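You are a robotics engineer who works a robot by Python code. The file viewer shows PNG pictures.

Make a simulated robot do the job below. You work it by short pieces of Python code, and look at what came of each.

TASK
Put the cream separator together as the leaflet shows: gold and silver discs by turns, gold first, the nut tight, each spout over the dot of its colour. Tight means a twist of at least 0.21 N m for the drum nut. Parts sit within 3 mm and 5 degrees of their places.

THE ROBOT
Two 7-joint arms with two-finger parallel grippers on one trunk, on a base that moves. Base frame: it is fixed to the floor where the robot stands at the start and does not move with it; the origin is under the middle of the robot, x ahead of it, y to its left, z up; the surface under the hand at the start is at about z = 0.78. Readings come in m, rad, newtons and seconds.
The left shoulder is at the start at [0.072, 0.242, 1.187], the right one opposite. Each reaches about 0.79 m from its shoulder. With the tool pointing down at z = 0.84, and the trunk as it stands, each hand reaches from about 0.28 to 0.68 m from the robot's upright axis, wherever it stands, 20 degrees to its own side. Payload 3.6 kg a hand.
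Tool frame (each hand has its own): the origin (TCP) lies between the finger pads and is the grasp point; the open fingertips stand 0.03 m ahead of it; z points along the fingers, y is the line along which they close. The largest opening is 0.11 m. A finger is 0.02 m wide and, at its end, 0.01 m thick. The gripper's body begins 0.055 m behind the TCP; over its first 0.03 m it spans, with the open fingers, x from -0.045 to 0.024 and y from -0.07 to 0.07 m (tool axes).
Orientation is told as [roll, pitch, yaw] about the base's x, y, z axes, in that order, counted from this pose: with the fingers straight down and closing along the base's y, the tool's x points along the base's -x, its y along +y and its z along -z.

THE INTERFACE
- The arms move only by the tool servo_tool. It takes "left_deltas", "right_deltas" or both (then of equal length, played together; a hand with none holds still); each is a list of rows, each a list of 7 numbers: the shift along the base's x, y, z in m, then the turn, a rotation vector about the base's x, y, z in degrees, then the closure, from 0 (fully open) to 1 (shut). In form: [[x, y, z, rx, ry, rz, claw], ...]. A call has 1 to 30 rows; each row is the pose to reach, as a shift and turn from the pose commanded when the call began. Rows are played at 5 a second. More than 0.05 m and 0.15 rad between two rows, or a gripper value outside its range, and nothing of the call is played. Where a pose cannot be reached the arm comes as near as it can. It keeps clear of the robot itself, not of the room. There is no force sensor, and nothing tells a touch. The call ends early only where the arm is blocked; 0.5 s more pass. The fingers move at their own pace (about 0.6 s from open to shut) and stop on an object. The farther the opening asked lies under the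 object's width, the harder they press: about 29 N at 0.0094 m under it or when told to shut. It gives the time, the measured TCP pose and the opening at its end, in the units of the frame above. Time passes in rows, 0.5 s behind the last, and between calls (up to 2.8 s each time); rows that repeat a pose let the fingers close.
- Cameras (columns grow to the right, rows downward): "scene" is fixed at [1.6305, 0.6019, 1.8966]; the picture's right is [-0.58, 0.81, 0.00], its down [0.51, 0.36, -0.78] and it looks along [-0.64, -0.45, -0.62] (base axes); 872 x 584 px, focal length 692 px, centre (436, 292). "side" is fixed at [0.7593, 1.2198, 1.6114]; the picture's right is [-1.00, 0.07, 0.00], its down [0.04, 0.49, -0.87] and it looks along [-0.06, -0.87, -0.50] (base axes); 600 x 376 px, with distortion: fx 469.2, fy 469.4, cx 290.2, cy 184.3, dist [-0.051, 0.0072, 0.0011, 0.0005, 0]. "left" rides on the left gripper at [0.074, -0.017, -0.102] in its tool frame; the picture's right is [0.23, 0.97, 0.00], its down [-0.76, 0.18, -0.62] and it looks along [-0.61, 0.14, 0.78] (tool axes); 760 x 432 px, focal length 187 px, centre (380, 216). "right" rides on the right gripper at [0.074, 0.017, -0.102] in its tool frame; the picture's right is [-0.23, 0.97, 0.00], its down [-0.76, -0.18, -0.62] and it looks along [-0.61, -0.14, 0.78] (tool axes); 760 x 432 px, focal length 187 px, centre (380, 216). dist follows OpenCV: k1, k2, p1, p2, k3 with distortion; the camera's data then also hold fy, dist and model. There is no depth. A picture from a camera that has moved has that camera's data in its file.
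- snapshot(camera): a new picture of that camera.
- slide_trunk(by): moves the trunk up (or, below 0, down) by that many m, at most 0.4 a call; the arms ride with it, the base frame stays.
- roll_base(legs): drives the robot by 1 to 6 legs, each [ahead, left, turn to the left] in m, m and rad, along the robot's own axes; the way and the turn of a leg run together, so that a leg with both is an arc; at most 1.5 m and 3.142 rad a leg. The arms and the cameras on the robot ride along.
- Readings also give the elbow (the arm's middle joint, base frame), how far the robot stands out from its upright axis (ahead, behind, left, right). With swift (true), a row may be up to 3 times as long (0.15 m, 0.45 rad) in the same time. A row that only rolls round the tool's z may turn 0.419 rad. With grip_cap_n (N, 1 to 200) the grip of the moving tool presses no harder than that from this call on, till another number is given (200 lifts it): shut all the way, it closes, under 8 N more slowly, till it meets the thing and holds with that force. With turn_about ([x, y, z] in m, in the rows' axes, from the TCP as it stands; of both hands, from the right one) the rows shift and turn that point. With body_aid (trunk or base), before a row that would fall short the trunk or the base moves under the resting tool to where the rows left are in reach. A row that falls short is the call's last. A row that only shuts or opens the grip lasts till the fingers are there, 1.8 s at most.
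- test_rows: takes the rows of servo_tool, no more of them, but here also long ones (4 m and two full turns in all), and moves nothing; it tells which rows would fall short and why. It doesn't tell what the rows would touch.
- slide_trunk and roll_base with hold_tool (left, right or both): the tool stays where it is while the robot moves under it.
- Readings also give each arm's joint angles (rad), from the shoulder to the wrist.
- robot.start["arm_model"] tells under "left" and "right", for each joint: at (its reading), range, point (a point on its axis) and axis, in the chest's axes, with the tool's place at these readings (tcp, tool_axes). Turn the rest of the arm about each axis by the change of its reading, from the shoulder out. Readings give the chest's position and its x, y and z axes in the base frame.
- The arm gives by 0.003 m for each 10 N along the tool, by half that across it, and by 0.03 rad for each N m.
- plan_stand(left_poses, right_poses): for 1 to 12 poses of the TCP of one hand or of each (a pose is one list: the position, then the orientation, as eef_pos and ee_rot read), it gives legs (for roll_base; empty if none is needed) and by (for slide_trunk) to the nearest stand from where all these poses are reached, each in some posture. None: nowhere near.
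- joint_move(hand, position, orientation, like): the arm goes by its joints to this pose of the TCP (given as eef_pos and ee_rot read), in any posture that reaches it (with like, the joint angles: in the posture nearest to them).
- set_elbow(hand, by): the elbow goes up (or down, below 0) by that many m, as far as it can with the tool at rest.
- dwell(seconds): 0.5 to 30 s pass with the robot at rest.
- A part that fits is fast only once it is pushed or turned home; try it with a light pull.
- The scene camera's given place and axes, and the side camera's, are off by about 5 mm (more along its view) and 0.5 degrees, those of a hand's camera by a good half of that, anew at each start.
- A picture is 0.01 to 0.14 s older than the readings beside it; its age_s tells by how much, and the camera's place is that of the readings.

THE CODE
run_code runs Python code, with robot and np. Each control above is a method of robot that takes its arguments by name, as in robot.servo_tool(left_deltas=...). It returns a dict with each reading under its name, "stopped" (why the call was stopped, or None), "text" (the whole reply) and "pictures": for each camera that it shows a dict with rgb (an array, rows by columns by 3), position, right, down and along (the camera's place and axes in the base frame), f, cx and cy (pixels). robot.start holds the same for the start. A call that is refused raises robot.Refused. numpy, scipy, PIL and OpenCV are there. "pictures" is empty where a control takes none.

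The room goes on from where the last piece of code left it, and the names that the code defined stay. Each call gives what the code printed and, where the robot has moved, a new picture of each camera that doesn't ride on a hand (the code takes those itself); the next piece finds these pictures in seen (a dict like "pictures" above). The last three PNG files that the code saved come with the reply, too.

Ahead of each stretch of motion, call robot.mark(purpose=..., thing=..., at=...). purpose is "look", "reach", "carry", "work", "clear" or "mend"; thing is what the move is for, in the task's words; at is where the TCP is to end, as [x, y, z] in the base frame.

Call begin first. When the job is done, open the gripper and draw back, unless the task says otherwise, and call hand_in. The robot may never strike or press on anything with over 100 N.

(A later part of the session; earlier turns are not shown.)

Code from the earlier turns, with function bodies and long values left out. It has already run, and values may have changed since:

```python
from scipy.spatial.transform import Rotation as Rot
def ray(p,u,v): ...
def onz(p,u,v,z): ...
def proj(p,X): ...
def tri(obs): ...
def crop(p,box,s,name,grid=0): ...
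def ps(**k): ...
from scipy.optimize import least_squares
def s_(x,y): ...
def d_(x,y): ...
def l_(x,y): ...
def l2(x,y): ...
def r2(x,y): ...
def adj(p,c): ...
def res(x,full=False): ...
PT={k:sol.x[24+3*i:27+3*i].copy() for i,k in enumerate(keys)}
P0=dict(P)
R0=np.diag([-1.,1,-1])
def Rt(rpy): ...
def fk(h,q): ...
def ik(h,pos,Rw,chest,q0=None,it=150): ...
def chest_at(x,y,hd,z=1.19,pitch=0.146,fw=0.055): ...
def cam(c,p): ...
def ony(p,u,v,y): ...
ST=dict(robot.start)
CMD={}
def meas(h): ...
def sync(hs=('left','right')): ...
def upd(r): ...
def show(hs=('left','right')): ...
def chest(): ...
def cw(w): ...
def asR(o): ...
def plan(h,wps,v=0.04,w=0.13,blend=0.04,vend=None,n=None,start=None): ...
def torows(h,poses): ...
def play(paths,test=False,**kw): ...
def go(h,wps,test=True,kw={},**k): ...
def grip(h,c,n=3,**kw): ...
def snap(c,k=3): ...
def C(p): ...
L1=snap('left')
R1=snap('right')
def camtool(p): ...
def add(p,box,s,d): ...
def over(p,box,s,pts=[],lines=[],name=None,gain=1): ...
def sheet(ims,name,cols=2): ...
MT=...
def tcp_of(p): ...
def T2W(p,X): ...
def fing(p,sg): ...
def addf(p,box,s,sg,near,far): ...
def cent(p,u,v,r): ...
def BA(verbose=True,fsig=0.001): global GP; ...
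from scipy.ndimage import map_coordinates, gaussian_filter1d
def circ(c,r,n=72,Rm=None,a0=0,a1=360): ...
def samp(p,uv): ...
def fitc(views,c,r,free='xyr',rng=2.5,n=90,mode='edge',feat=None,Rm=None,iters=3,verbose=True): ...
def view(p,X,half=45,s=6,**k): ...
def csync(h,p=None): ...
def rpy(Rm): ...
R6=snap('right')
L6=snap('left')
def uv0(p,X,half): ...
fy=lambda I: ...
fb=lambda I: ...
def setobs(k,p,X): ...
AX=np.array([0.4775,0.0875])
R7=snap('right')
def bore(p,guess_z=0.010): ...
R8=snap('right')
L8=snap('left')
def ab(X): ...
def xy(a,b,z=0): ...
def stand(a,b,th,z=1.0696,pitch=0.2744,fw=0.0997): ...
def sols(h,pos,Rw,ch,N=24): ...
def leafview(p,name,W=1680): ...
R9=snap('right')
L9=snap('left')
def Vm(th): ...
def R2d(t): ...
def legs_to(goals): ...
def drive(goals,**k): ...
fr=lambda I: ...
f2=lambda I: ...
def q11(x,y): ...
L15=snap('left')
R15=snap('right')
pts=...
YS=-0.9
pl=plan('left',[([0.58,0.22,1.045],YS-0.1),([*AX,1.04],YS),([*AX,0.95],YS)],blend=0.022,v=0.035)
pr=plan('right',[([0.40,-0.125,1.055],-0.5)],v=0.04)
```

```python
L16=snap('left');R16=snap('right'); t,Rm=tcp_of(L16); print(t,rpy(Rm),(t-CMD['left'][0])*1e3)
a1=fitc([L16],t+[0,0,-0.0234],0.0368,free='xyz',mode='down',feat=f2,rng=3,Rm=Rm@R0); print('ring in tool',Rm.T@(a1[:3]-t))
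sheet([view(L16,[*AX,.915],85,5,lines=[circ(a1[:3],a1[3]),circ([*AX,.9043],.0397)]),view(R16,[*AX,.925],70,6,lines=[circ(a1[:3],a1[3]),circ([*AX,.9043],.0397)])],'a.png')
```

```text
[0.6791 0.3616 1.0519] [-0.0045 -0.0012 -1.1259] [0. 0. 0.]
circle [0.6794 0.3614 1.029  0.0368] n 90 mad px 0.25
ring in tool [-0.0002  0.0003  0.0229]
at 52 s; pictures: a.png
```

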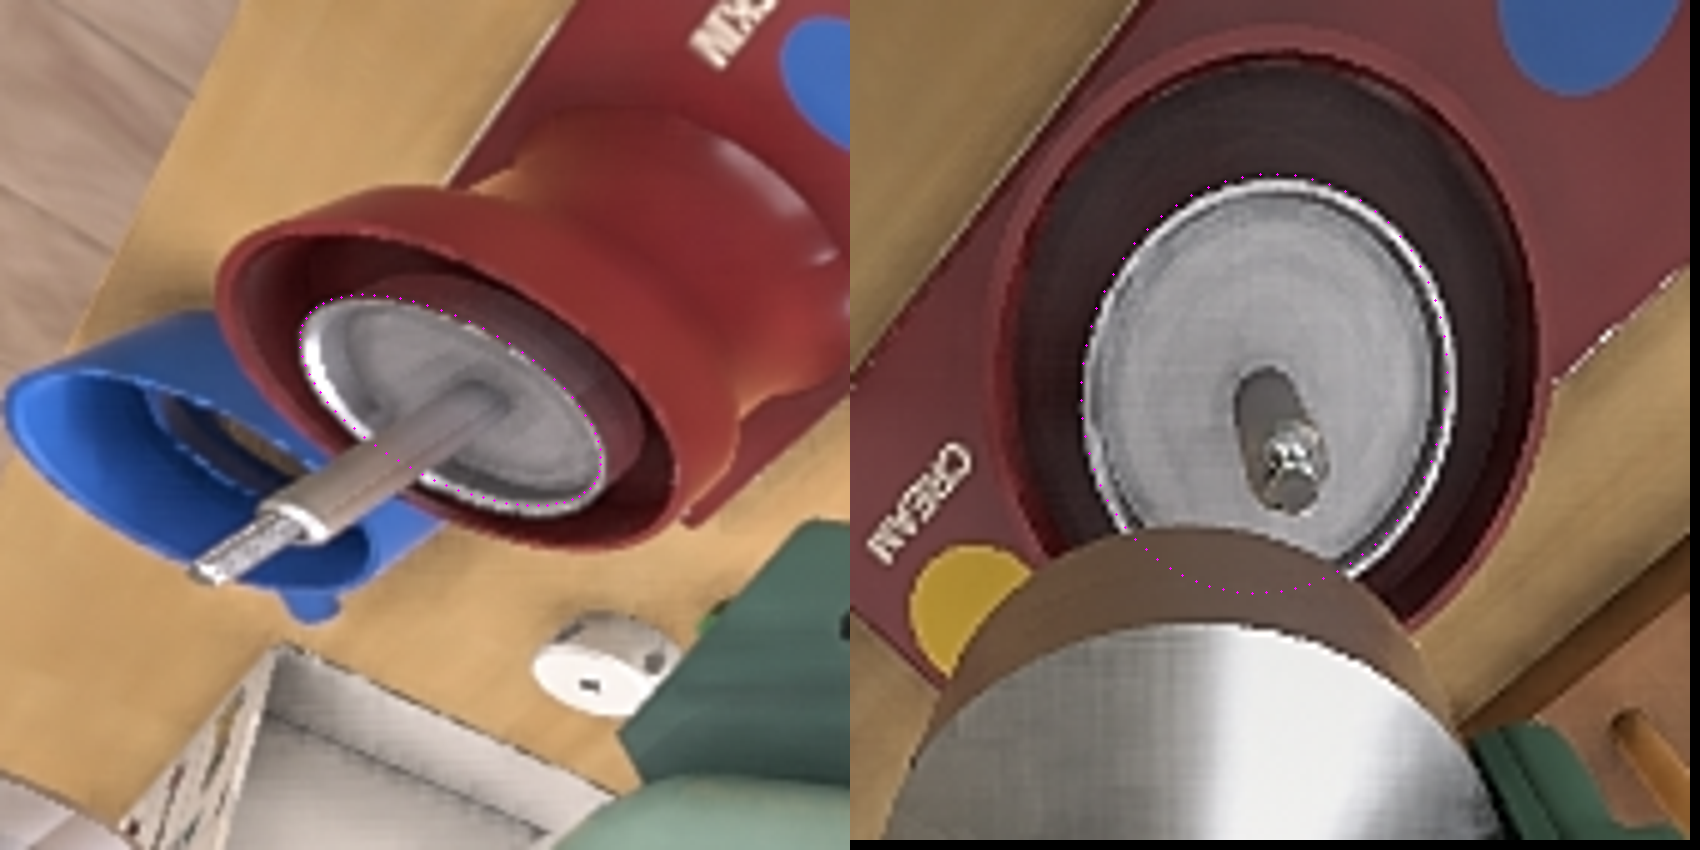

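```python
def camat(h,pos,Rm):
    t,rv=MT[h]; A=Rm@Rot.from_rotvec(rv).as_matrix()
    return dict(position=np.array(pos)+Rm@t,right=A[:,0],down=A[:,1],along=A[:,2],f=187.1,cx=380.,cy=216.)
for pos,yw in [([0.33,-0.05,1.04],-0.75),([0.34,-0.07,1.03],-0.7),([0.35,-0.08,1.03],-0.65),([0.32,-0.06,1.02],-0.75)]:
    q,e,el=ik('right',pos,Rt([0,0,yw]),chest(),ST['right_joint angles'])
    print(pos,yw,q.round(2),proj(camat('right',pos,Rt([0,0,yw])),[[*AX,.9],[*AX,.98],[*AX,1.01]]).round().tolist())
    play({'right':plan('right',[(pos,yw)]),'left':pl},test=True)
```

```text
[0.33, -0.05, 1.04] -0.75 [ 2.51  1.09 -1.74  2.19 -1.83  2.16 -2.63] [[551.0, 115.0], [620.0, 135.0], [663.0, 147.0]]
test: every row is in reach
[0.34, -0.07, 1.03] -0.7 [ 2.5   1.09 -1.79  2.13 -1.86  2.14 -2.73] [[569.0, 105.0], [654.0, 122.0], [709.0, 133.0]]
test: every row is in reach
[0.35, -0.08, 1.03] -0.65 [ 2.49  1.07 -1.81  2.08 -1.87  2.13 -2.82] [[572.0, 101.0], [660.0, 116.0], [717.0, 126.0]]
test: every row is in reach
[0.32, -0.06, 1.02] -0.75 [ 2.49  1.15 -1.76  2.23 -1.86  2.14 -2.64] [[579.0, 116.0], [670.0, 139.0], [729.0, 154.0]]
test: every row is in reach
at 52 s; pictures: scene, side
```

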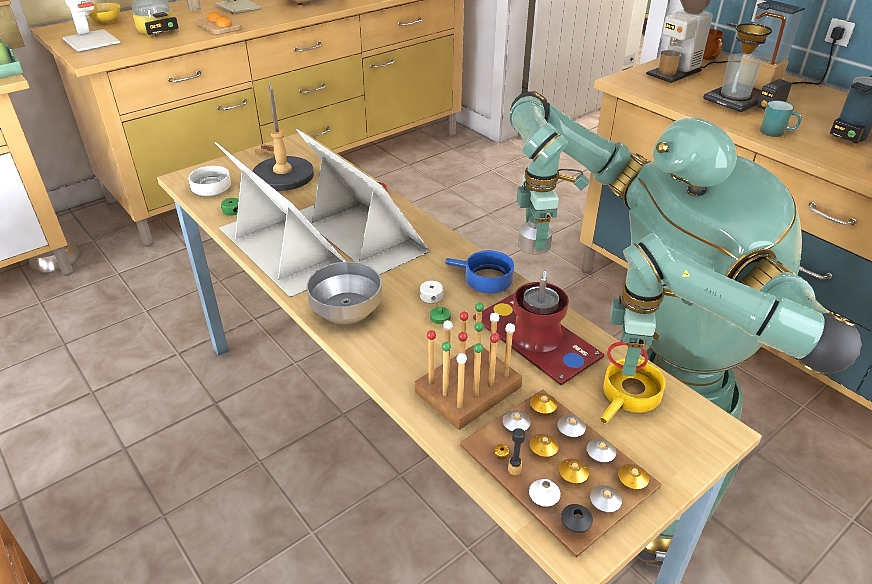

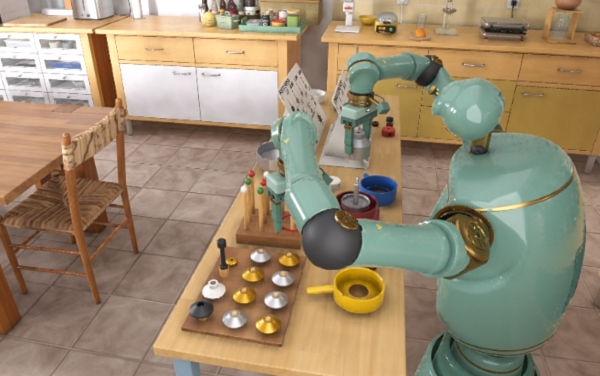

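```python
pr=plan('right',[([0.34,-0.07,1.035],-0.72)],v=0.04)
play({'right':pr,'left':pl}); show()
```

```text
left [0.4773, 0.0875, 0.9476] [-0.004, 0.004, -0.899] w 0.0726 err mm [-0.2  0.  -2.4] q [2.337, -0.009, -1.854, 1.623, 2.522, -1.536, 1.639]
right [0.3385, -0.0691, 1.0332] [0.0, 0.002, -0.717] w 0.0714 err mm [-1.5  0.9 -1.8] q [2.508, 1.094, -1.778, 2.133, -1.861, 2.157, -2.73]
at 55 s; pictures: scene, side
```

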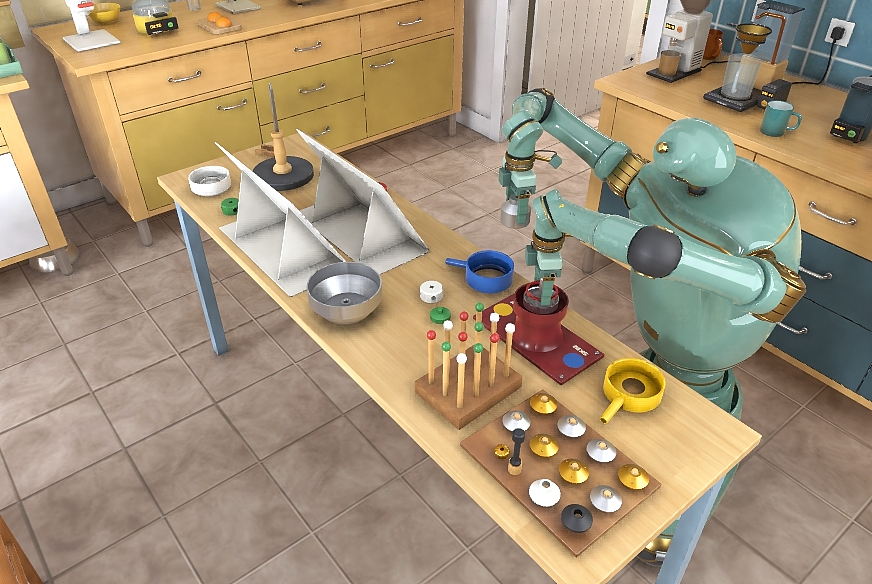

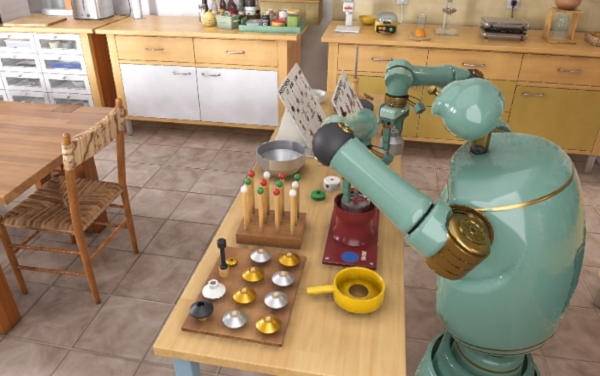

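```python
L16=snap('left');R16=snap('right'); t,Rm=tcp_of(L16); print(t,rpy(Rm),(t-CMD['left'][0])*1e3)
a1=fitc([L16],t+[0,0,-0.0234],0.0368,free='xyz',mode='down',feat=f2,rng=3,Rm=Rm@R0); print('ring in tool',Rm.T@(a1[:3]-t))
sheet([view(L16,[*AX,.915],85,5,lines=[circ(a1[:3],a1[3]),circ([*AX,.9043],.0397)]),view(R16,[*AX,.925],85,5,lines=[circ(a1[:3],a1[3]),circ([*AX,.9043],.0397)])],'a.png')
```

```text
[0.4767 0.0858 0.95  ] [-0.0037  0.0045 -0.8972] [-0.8299 -1.6673  0.0049]
circle [0.477  0.0857 0.9273 0.0368] n 84 mad px 0.19
ring in tool [-0.0004  0.0003  0.0227]
at 55 s; pictures: a.png
```

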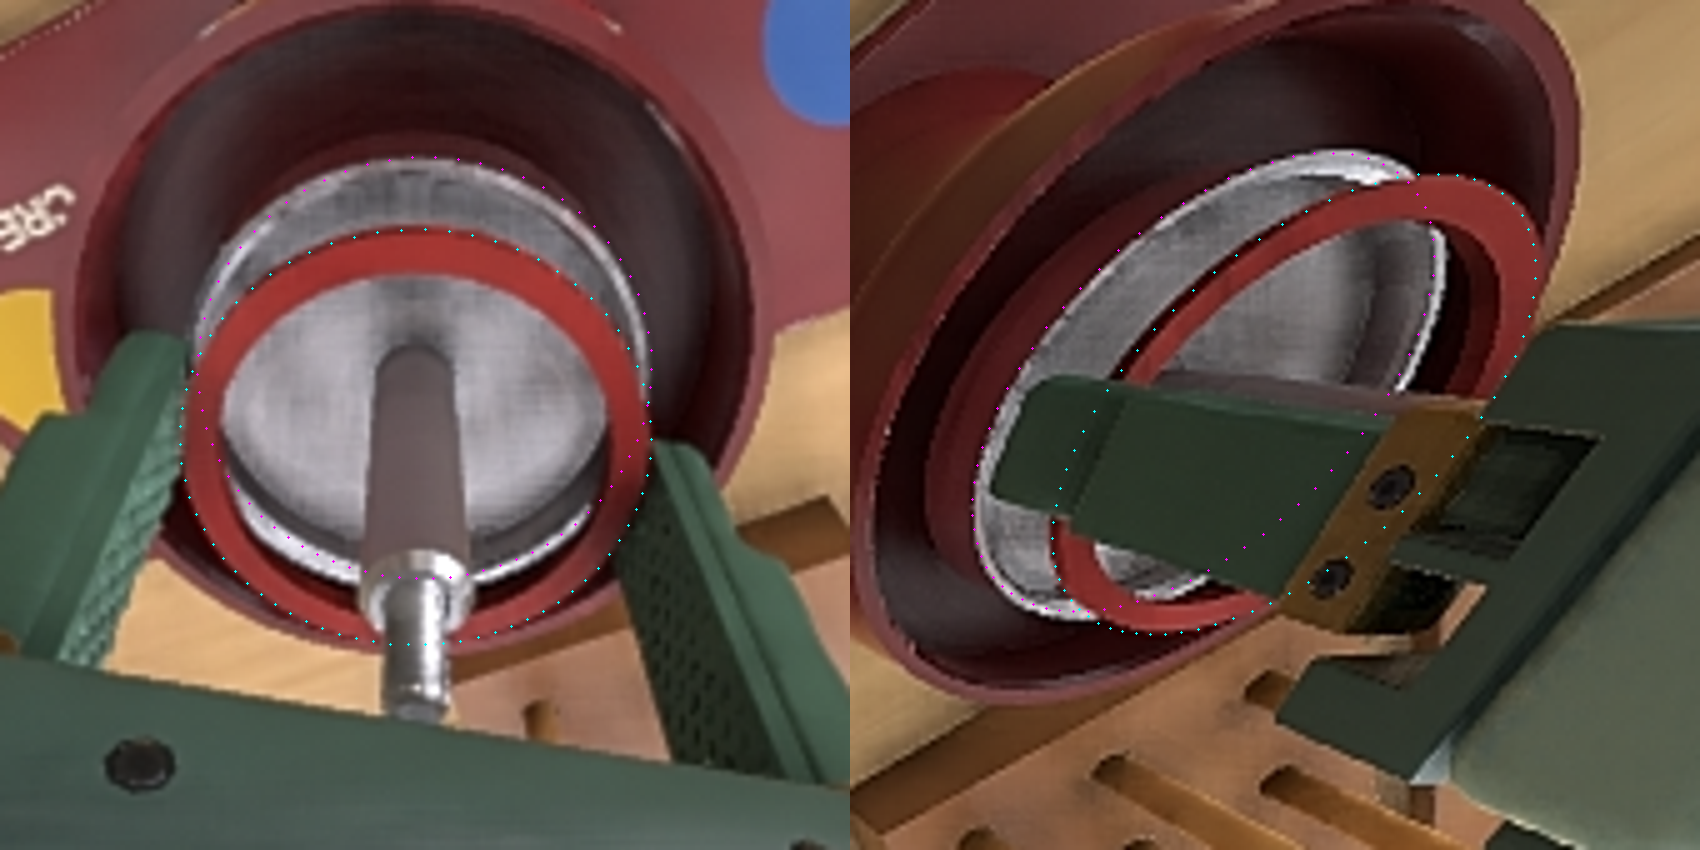

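```python
fR=lambda I:I[...,0]
pics=[R1,L1,R6,L6,R7,R8,R9,L9,R15,L15]
hr=fitc(pics,[*AX,0.912],0.0615,free='xyzr',mode='up',feat=fR,rng=4)
hr=fitc(pics,hr[:3],hr[3],free='xyzr',mode='up',feat=fR,rng=2)
dr=fitc([R9,L9,R15,L15,R8,L8],[*AX,0.9043],0.0407,free='xyzr',mode='down',feat=lambda I:I[...,1],rng=2)
sheet([view(p,[*AX,.905],85,4,lines=[circ(hr[:3],hr[3]),circ(dr[:3],dr[3])]) for p in(R15,L9,L16,R16)],'a.png')
```

```text
circle [0.4764 0.0871 0.9041 0.0603] n 541 mad px 0.49
circle [0.4775 0.0857 0.9023 0.0604] n 584 mad px 0.44
circle [0.4785 0.0869 0.905  0.0409] n 458 mad px 0.37
at 55 s; pictures: a.png
```

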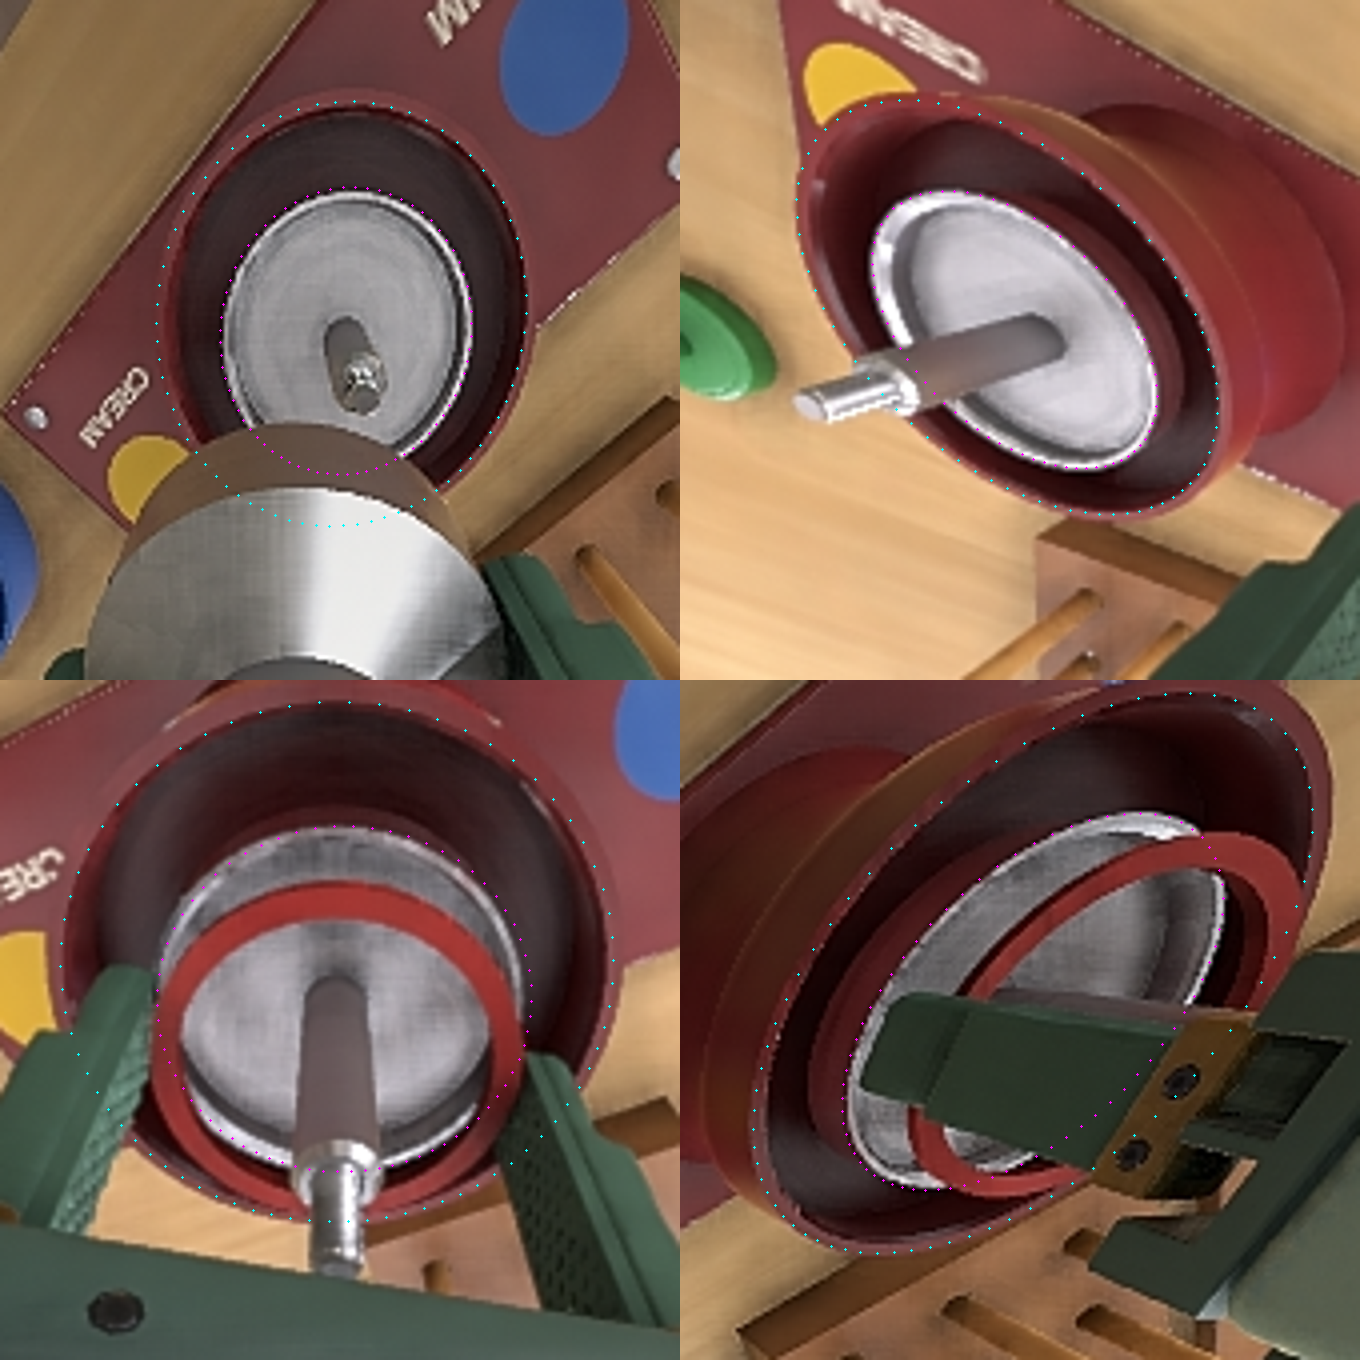

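```python
fG=lambda I:I[...,1]
def edges(p,q,X,Xn,c,feat,sign,rng):
    uv=proj(q,X); t=proj(q,Xn)-uv; t/=np.linalg.norm(t,axis=1)[:,None]; nr=np.c_[t[:,1],-t[:,0]]; nr*=np.sign(np.sum(nr*(uv-proj(q,c)),1))[:,None]
    s=np.arange(-rng-.5,rng+.51,0.125); I=feat(samp(p,uv[:,None]+s[None,:,None]*nr[:,None]))
    g=sign*gaussian_filter1d(I,2,axis=1,order=1,mode='nearest')*8; j=g[:,4:-4].argmax(1)+4; w=g[np.arange(len(uv)),j]
    H,W=p['rgb'].shape[:2]; ins=(uv[:,0]>4)&(uv[:,0]<W-4)&(uv[:,1]>4)&(uv[:,1]<H-4)&((X-q['position'])@q['along']>0.02)
    return uv+s[j][:,None]*nr,nr,w,(j>4)&(j<len(s)-5)&ins
REF={'dish':(np.r_[AX,0.9045],0.0408,fG,-1,25),'blue':(PT['bluedot'],0.0240,fb,-1,25),'yel':(PT['yeldot'],0.0242,lambda I:I[...,1]-I[...,2],-1,25)}
def loc(p,refs=('dish','blue','yel'),verbose=True,st=0.0015,sr=0.0015):
    base={k:v for k,v in p.items()}; 
    if 'raw' in p: base.update(p['raw'])
    x=np.zeros(6); q0=C(base)
    for it,rng in enumerate((4,2,1.2)):
        q=adj(q0,x); D_=[]
        for k in refs:
            c,r,ft,sg,th=REF[k]; n=int(30+r*1500); X=circ(c,r,n); e,nr,w,ok=edges(p,q,X,circ(c,r,n,None,.5,360.5),c,ft,sg,rng); ok&=w>th
            D_.append((X[ok],e[ok],nr[ok]))
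        def rs(y):
            qq=adj(q0,y); r=np.concatenate([np.sum((proj(qq,X)-e)*nr,1) for X,e,nr in D_ if len(X)])
            s=0.5 if it==0 else 0.25
            r=np.sign(r)*np.sqrt(np.log1p((r/s)**2))*0.6
            return np.r_[r,y[:3]/st,y[3:]/sr]
        x=least_squares(rs,x,x_scale=1e-3).x
    o=adj(base,x); o['raw']={k:base[k] for k in('position','right','down','along')}
    if verbose:
        qq=adj(q0,x); print('loc',p['name'],(o['position']-base['position']).round(4),x[3:].round(4),[(len(X),round(float(np.median(np.abs(np.sum((proj(qq,X)-e)*nr,1)))),2)) if len(X) else 0 for X,e,nr in D_])
    return o
l,r_=loc(L16),loc(R16); t,Rm=tcp_of(l); print('tcp',t,rpy(Rm))
a1=fitc([l,r_],t+[0,0,-0.0227],0.0368,free='xyzr',mode='down',feat=f2,rng=2)
a1=fitc([l],a1[:3],0.0368,free='xyz',mode='down',feat=f2,rng=2)
```

```text
loc left [ 0.0002  0.0023 -0.0014] [-0.0032 -0.0007  0.0006] [(59, 0.15), (66, 0.07), (30, 0.09)]
loc right [-0.0021 -0.0009 -0.0002] [-0.0005  0.0027  0.0004] [(69, 0.07), (6, 0.3), (66, 0.09)]
tcp [0.477  0.0879 0.9489] [-0.0032  0.0014 -0.8981]
circle [0.478  0.0873 0.9251 0.037 ] n 147 mad px 0.27
circle [0.4774 0.0877 0.9261 0.0368] n 84 mad px 0.25
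at 55 s; pictures: none, as the robot has not moved
```

```python
p=CMD['left'][0]+[-0.0001,0,-0.0138]
go('left',[(p,)],v=0.01)
robot.mark(purpose='clear',thing='red ring',at=(p+[0,0,0.09]).tolist())
grip('left',cw(0.082),n=2); show(['left'])
```

```text
left [0.4781, 0.0875, 0.9357] [-0.002, 0.007, -0.901] w 0.0814 err mm [ 0.7  0.  -0.5] q [2.314, -0.012, -1.869, 1.632, 2.487, -1.511, 1.642]
at 58 s; pictures: scene, side
```

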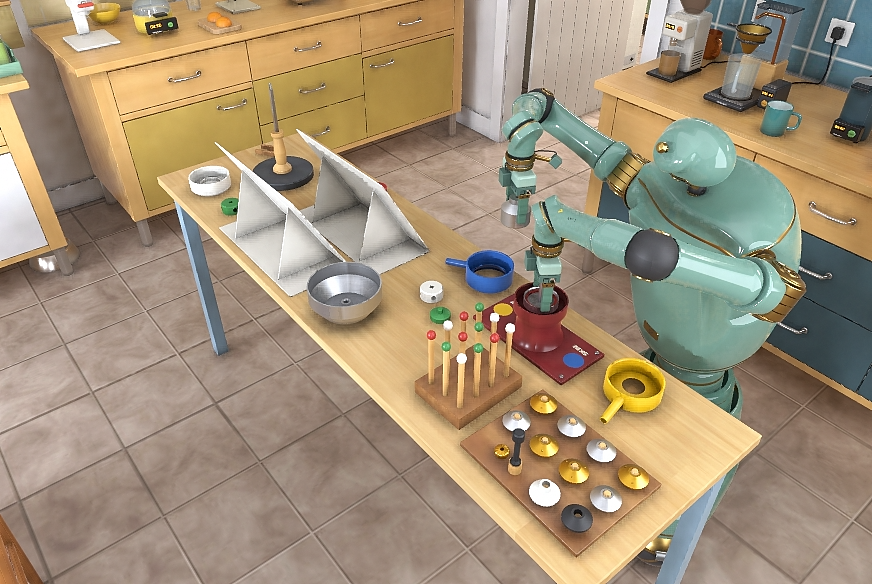

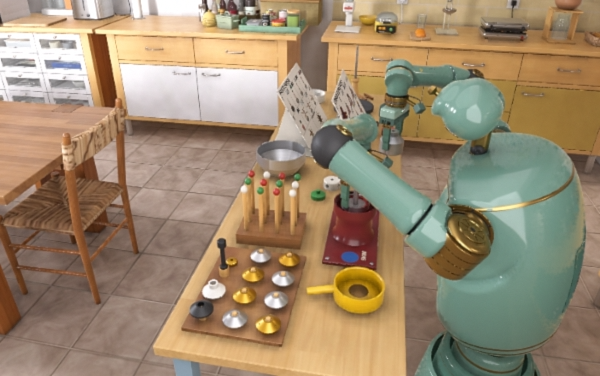

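```python
L17=loc(snap('left'));R17=loc(snap('right'))
sheet([view(L17,[*AX,.905],75,5),view(R17,[*AX,.905],75,5)],'a.png')
L15c=loc(L15);R15c=loc(R15)
crop(L15,(320,70,500,240),8,'c.png');crop(R15,(490,0,760,180),6,'d.png')
```

```text
loc left [ 0.0001  0.0011 -0.0016] [-0.0022  0.0001  0.0014] [(84, 0.08), (66, 0.07), (25, 0.07)]
loc right [-0.0018 -0.0008 -0.0003] [-0.0005  0.0023  0.0004] [(64, 0.17), (5, 0.32), (66, 0.08)]
loc left [-0.0011  0.0011 -0.0008] [ 0.0006 -0.0009  0.0003] [(86, 0.17), (66, 0.06), 0]
loc right [-0.002   0.0013  0.0007] [-0.001   0.0002 -0.0004] [(71, 0.07), (66, 0.07), (35, 0.07)]
at 58 s; pictures: a.png, c.png, d.png
```

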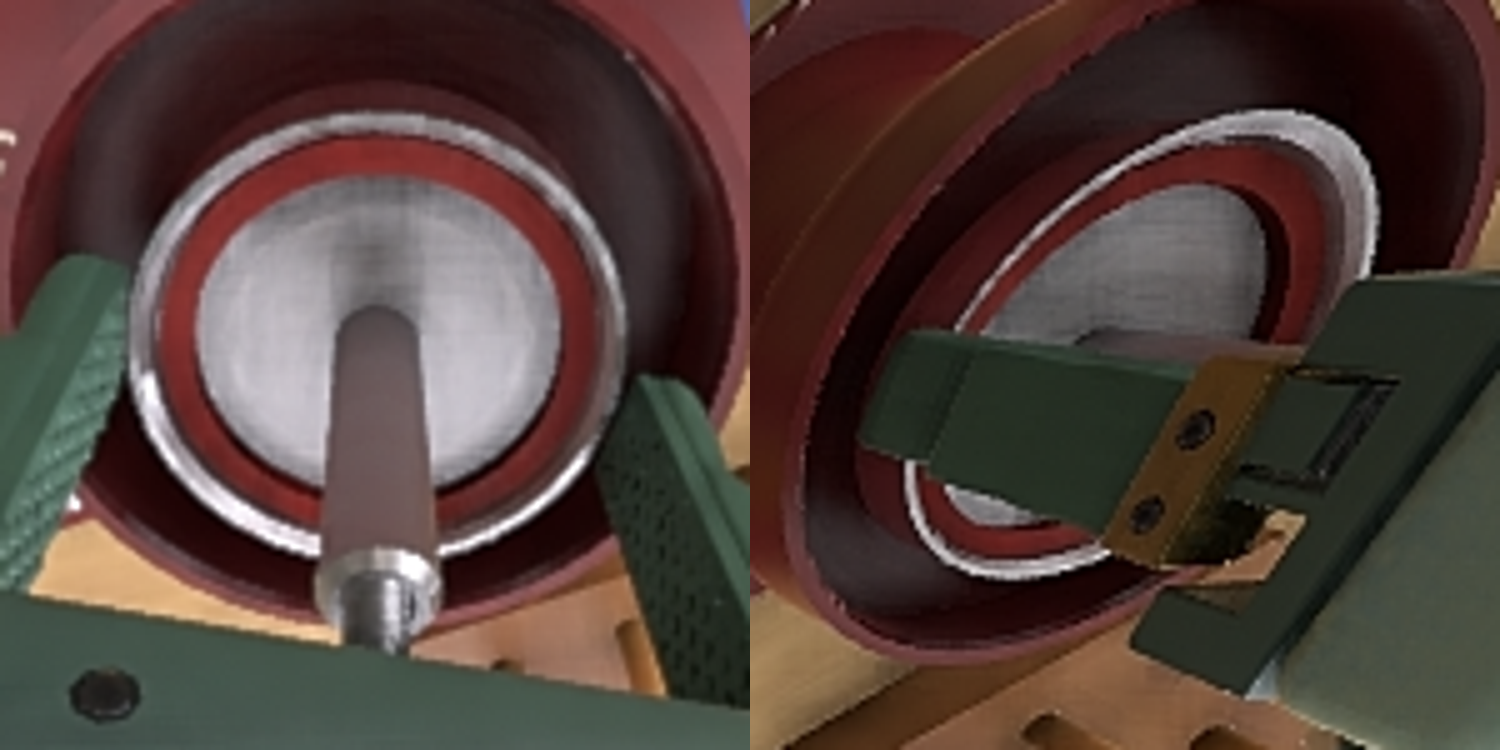

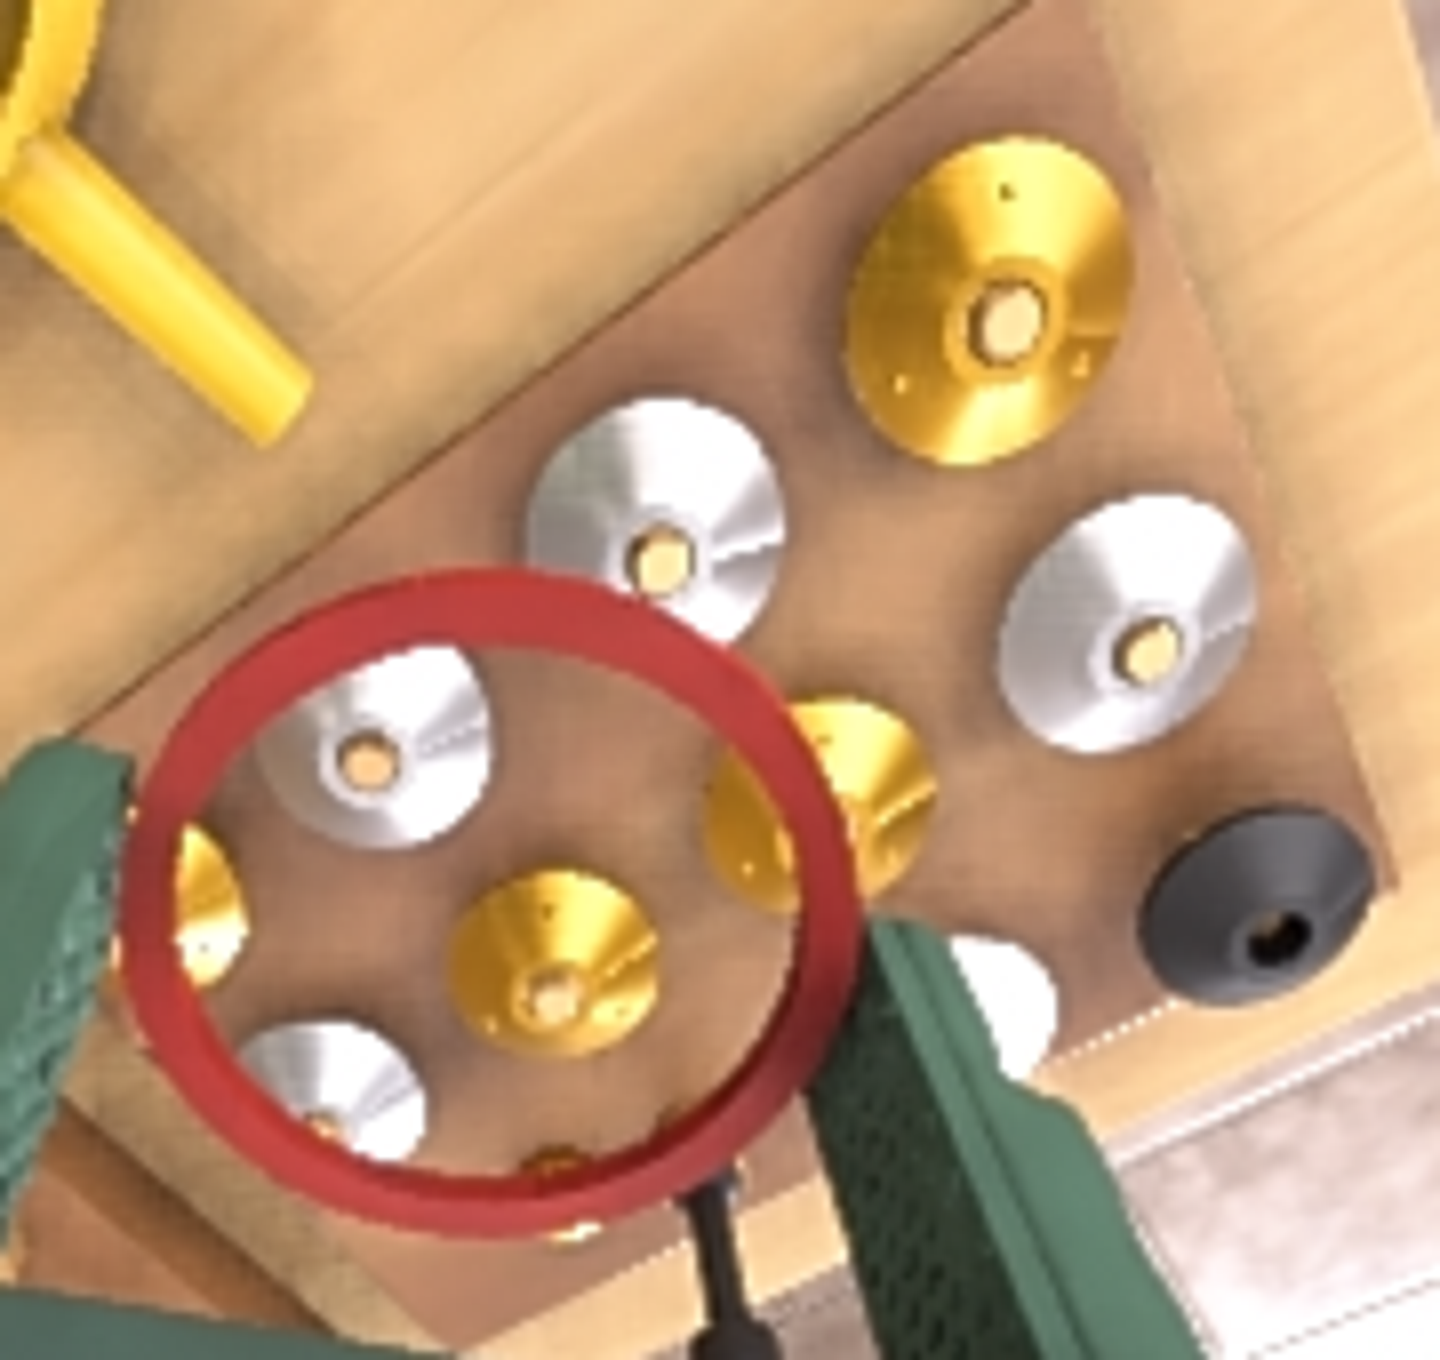

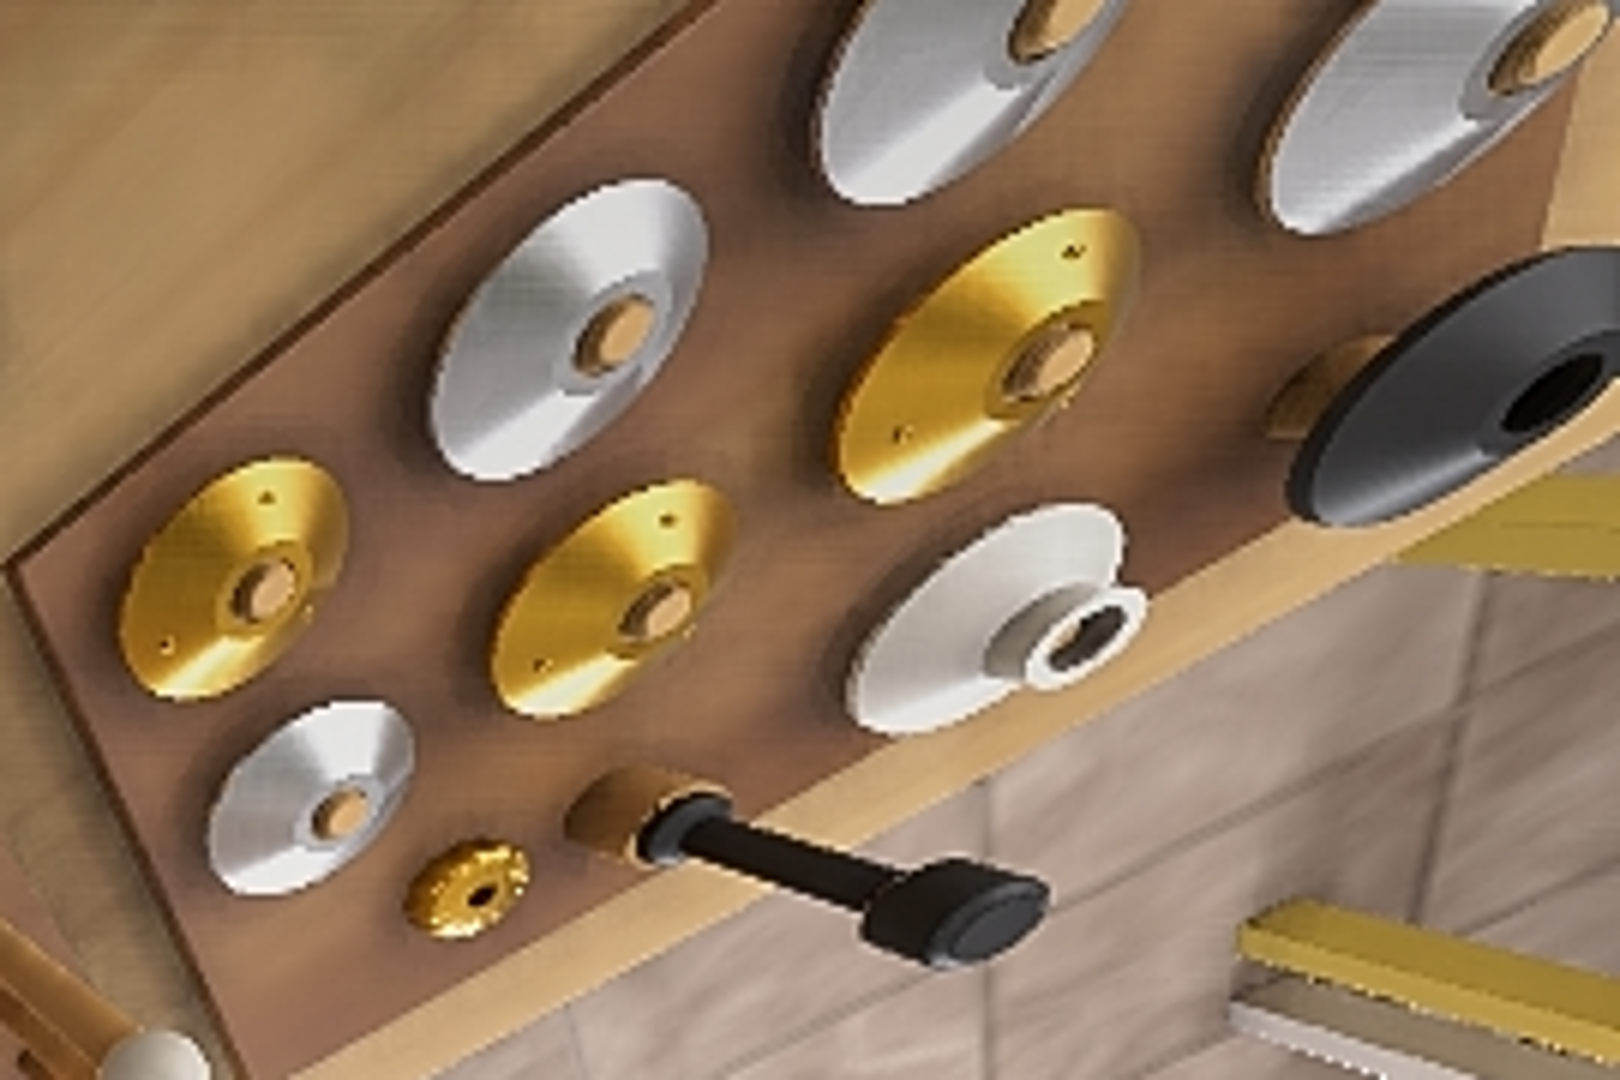

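```python
fitc([L17,R17],[*AX,0.896],0.0305,free='xyzr',mode='up',feat=f2,rng=3)
S0,D0=P0['scene'],P0['side']
DISC={}
for k in['g1','g2','g3','g4','s1','s2','s3','s4','white','black']:
    z0={'white':0.805,'black':0.815}.get(k,0.804)
    vs=[L15c,R15c,S0,D0,P0['left']] if k not in('white','black') else [L15c,R15c,S0,D0]
    if k=='black': x=fitc(vs,[*PT[k][:2],z0],0.029,free='xyzr',mode='up',feat=fR,rng=3,verbose=False)
    else:
        ft=(lambda I:I[...,2]) if k[0] in 'sw' else (lambda I:I[...,1]-I[...,2])
        x=fitc(vs,[*PT[k][:2],z0],0.029,free='xyzr',mode='down',feat=ft,rng=3,verbose=False)
    DISC[k]=x; print(k,x,PT[k])
ln=[circ(x[:3],x[3],36) for x in DISC.values()]
over(R15c,(490,0,760,180),5,lines=ln,name='a.png');over(S0,(460,380,670,560),6,lines=ln,name='b.png')
```

```text
circle [0.4779 0.0877 0.8992 0.031 ] n 143 mad px 0.24
g1 [0.6791 0.2139 0.8049 0.0289] [0.678  0.2135 0.8209]
g2 [0.778  0.2684 0.8046 0.0288] [0.7769 0.2674 0.8205]
g3 [0.8003 0.3454 0.8045 0.0287] [0.7992 0.3444 0.8207]
g4 [0.7453 0.4444 0.8043 0.0288] [0.7447 0.4429 0.8205]
s1 [0.7559 0.1915 0.8053 0.0292] [0.7545 0.1912 0.8211]
s2 [0.7013 0.2906 0.8055 0.0292] [0.7007 0.2893 0.8212]
s3 [0.7232 0.3674 0.8058 0.0292] [0.7223 0.3664 0.8215]
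s4 [0.8222 0.4218 0.806  0.0293] [0.8214 0.4211 0.8203]
white [0.8773 0.3228 0.8055 0.0294] [0.8755 0.3219 0.8293]
black [0.9002 0.3988 0.8169 0.0288] [0.8987 0.3976 0.832 ]
at 58 s; pictures: a.png, b.png
```

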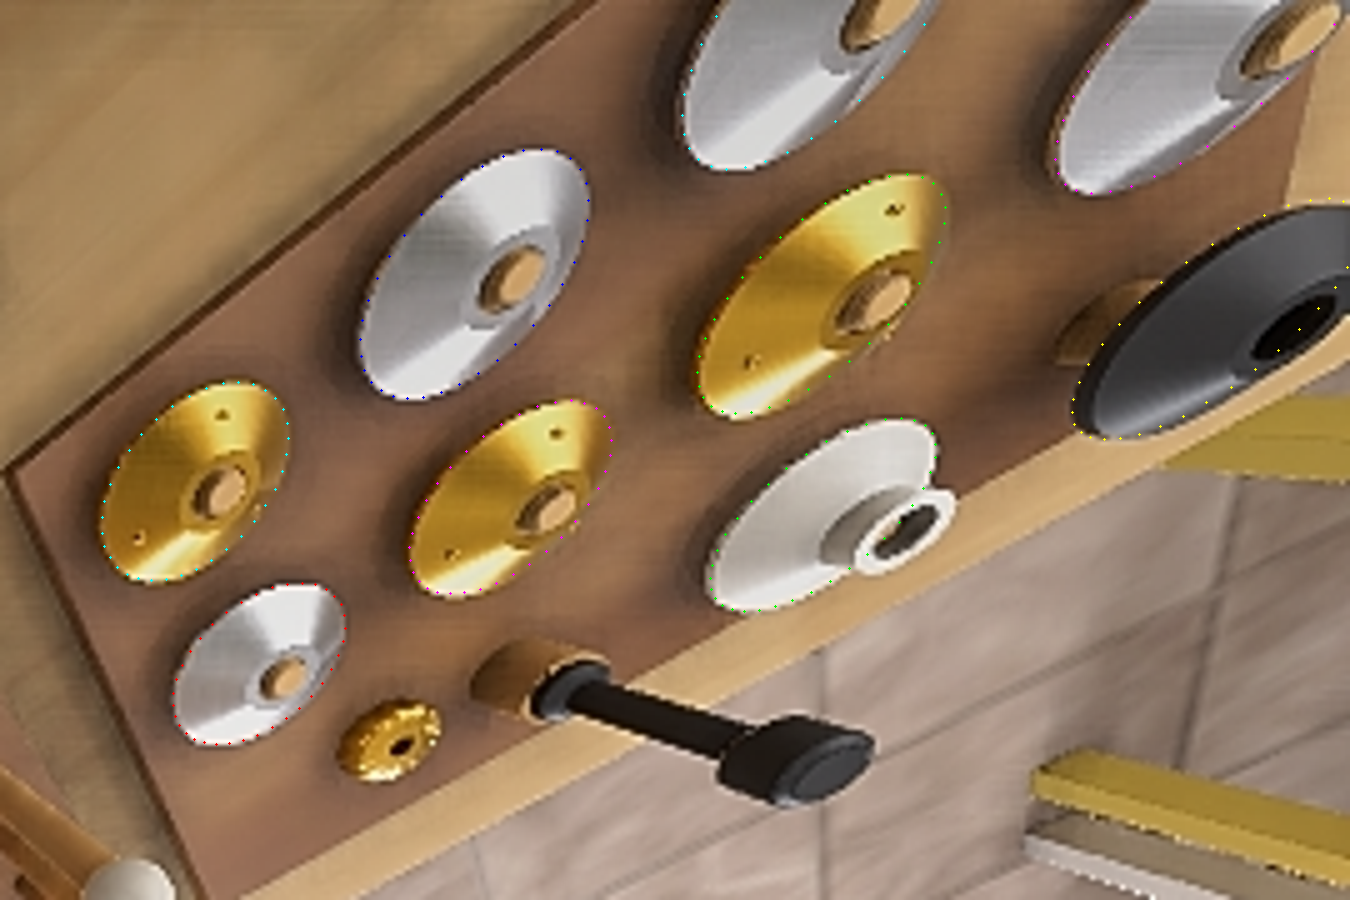

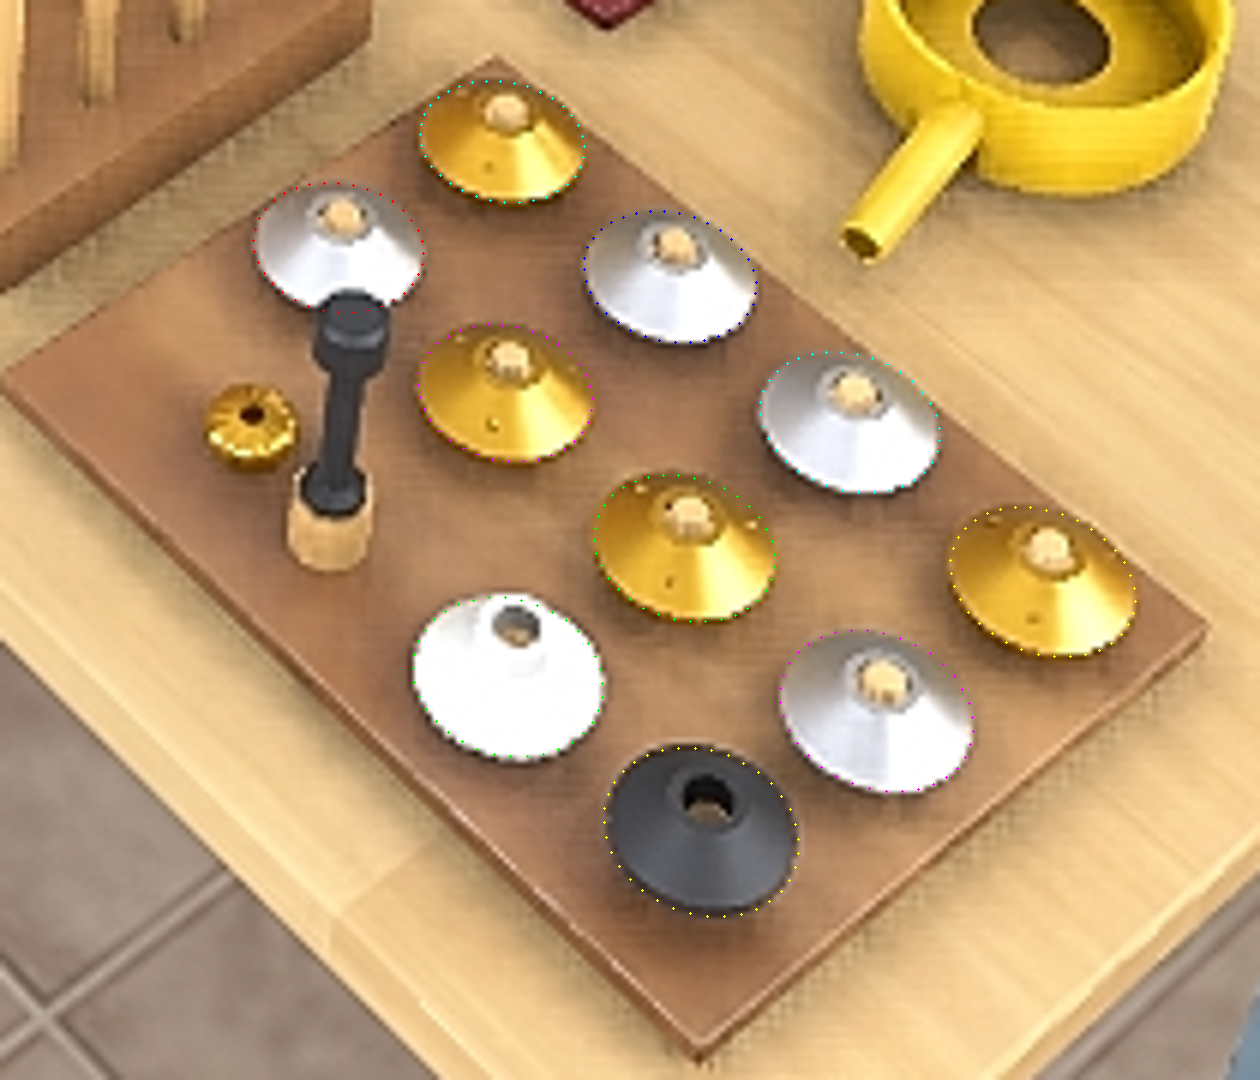

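```python
t,Rm=tcp_of(L17); print(t,rpy(Rm),CMD['left'][0])
CMD['left']=(t,Rt([-0.002,0.003,-0.9]))
x=DISC['black']; G=np.r_[x[:2]-[0.0005,0.0005],0.842]
robot.mark(purpose='reach',thing='black cone',at=G.tolist())
go('left',[([*AX,1.03],YS),([0.70,0.28,1.01],YS,cw(0.076)),([*G[:2],0.91],YS),(G,YS,cw(0.072))],blend=0.045,v=0.045); show(['left'])
```

```text
[0.4773 0.0881 0.9355] [-0.0001  0.0029 -0.8983] [0.4774 0.0875 0.9362]
left [0.8987, 0.3979, 0.841] [-0.001, 0.006, -0.905] w 0.0729 err mm [-1.  -0.4 -1. ] q [1.943, 0.901, -1.852, 1.166, 2.222, -1.691, 0.457]
at 62 s; pictures: scene, side
```

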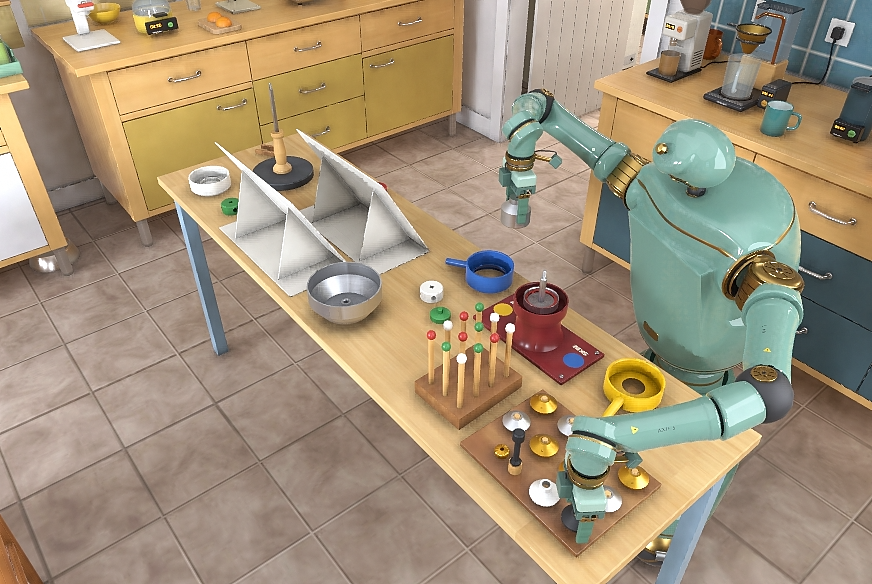

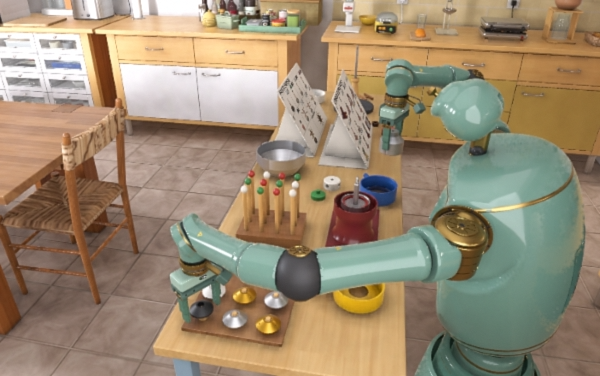

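```python
L18=snap('left'); t,Rm=tcp_of(L18); print(t,rpy(Rm),(t-CMD['left'][0])*1e3)
x=fitc([L18],DISC['black'][:3],0.029,free='xyz',mode='up',feat=fR,rng=4); print('in tool',Rm.T@(x[:3]-t))
view(L18,x[:3],80,7,lines=[circ(x[:3],x[3]),fing(L18,1),fing(L18,-1)],name='a.png')
```

```text
[0.8993 0.3985 0.8429] [-0.0009  0.0046 -0.9027] [-0.3532  0.1642  0.9474]
circle [0.9013 0.3977 0.8185 0.029 ] n 83 mad px 0.36
in tool [-0.002   0.0011  0.0244]
at 62 s; pictures: a.png
```

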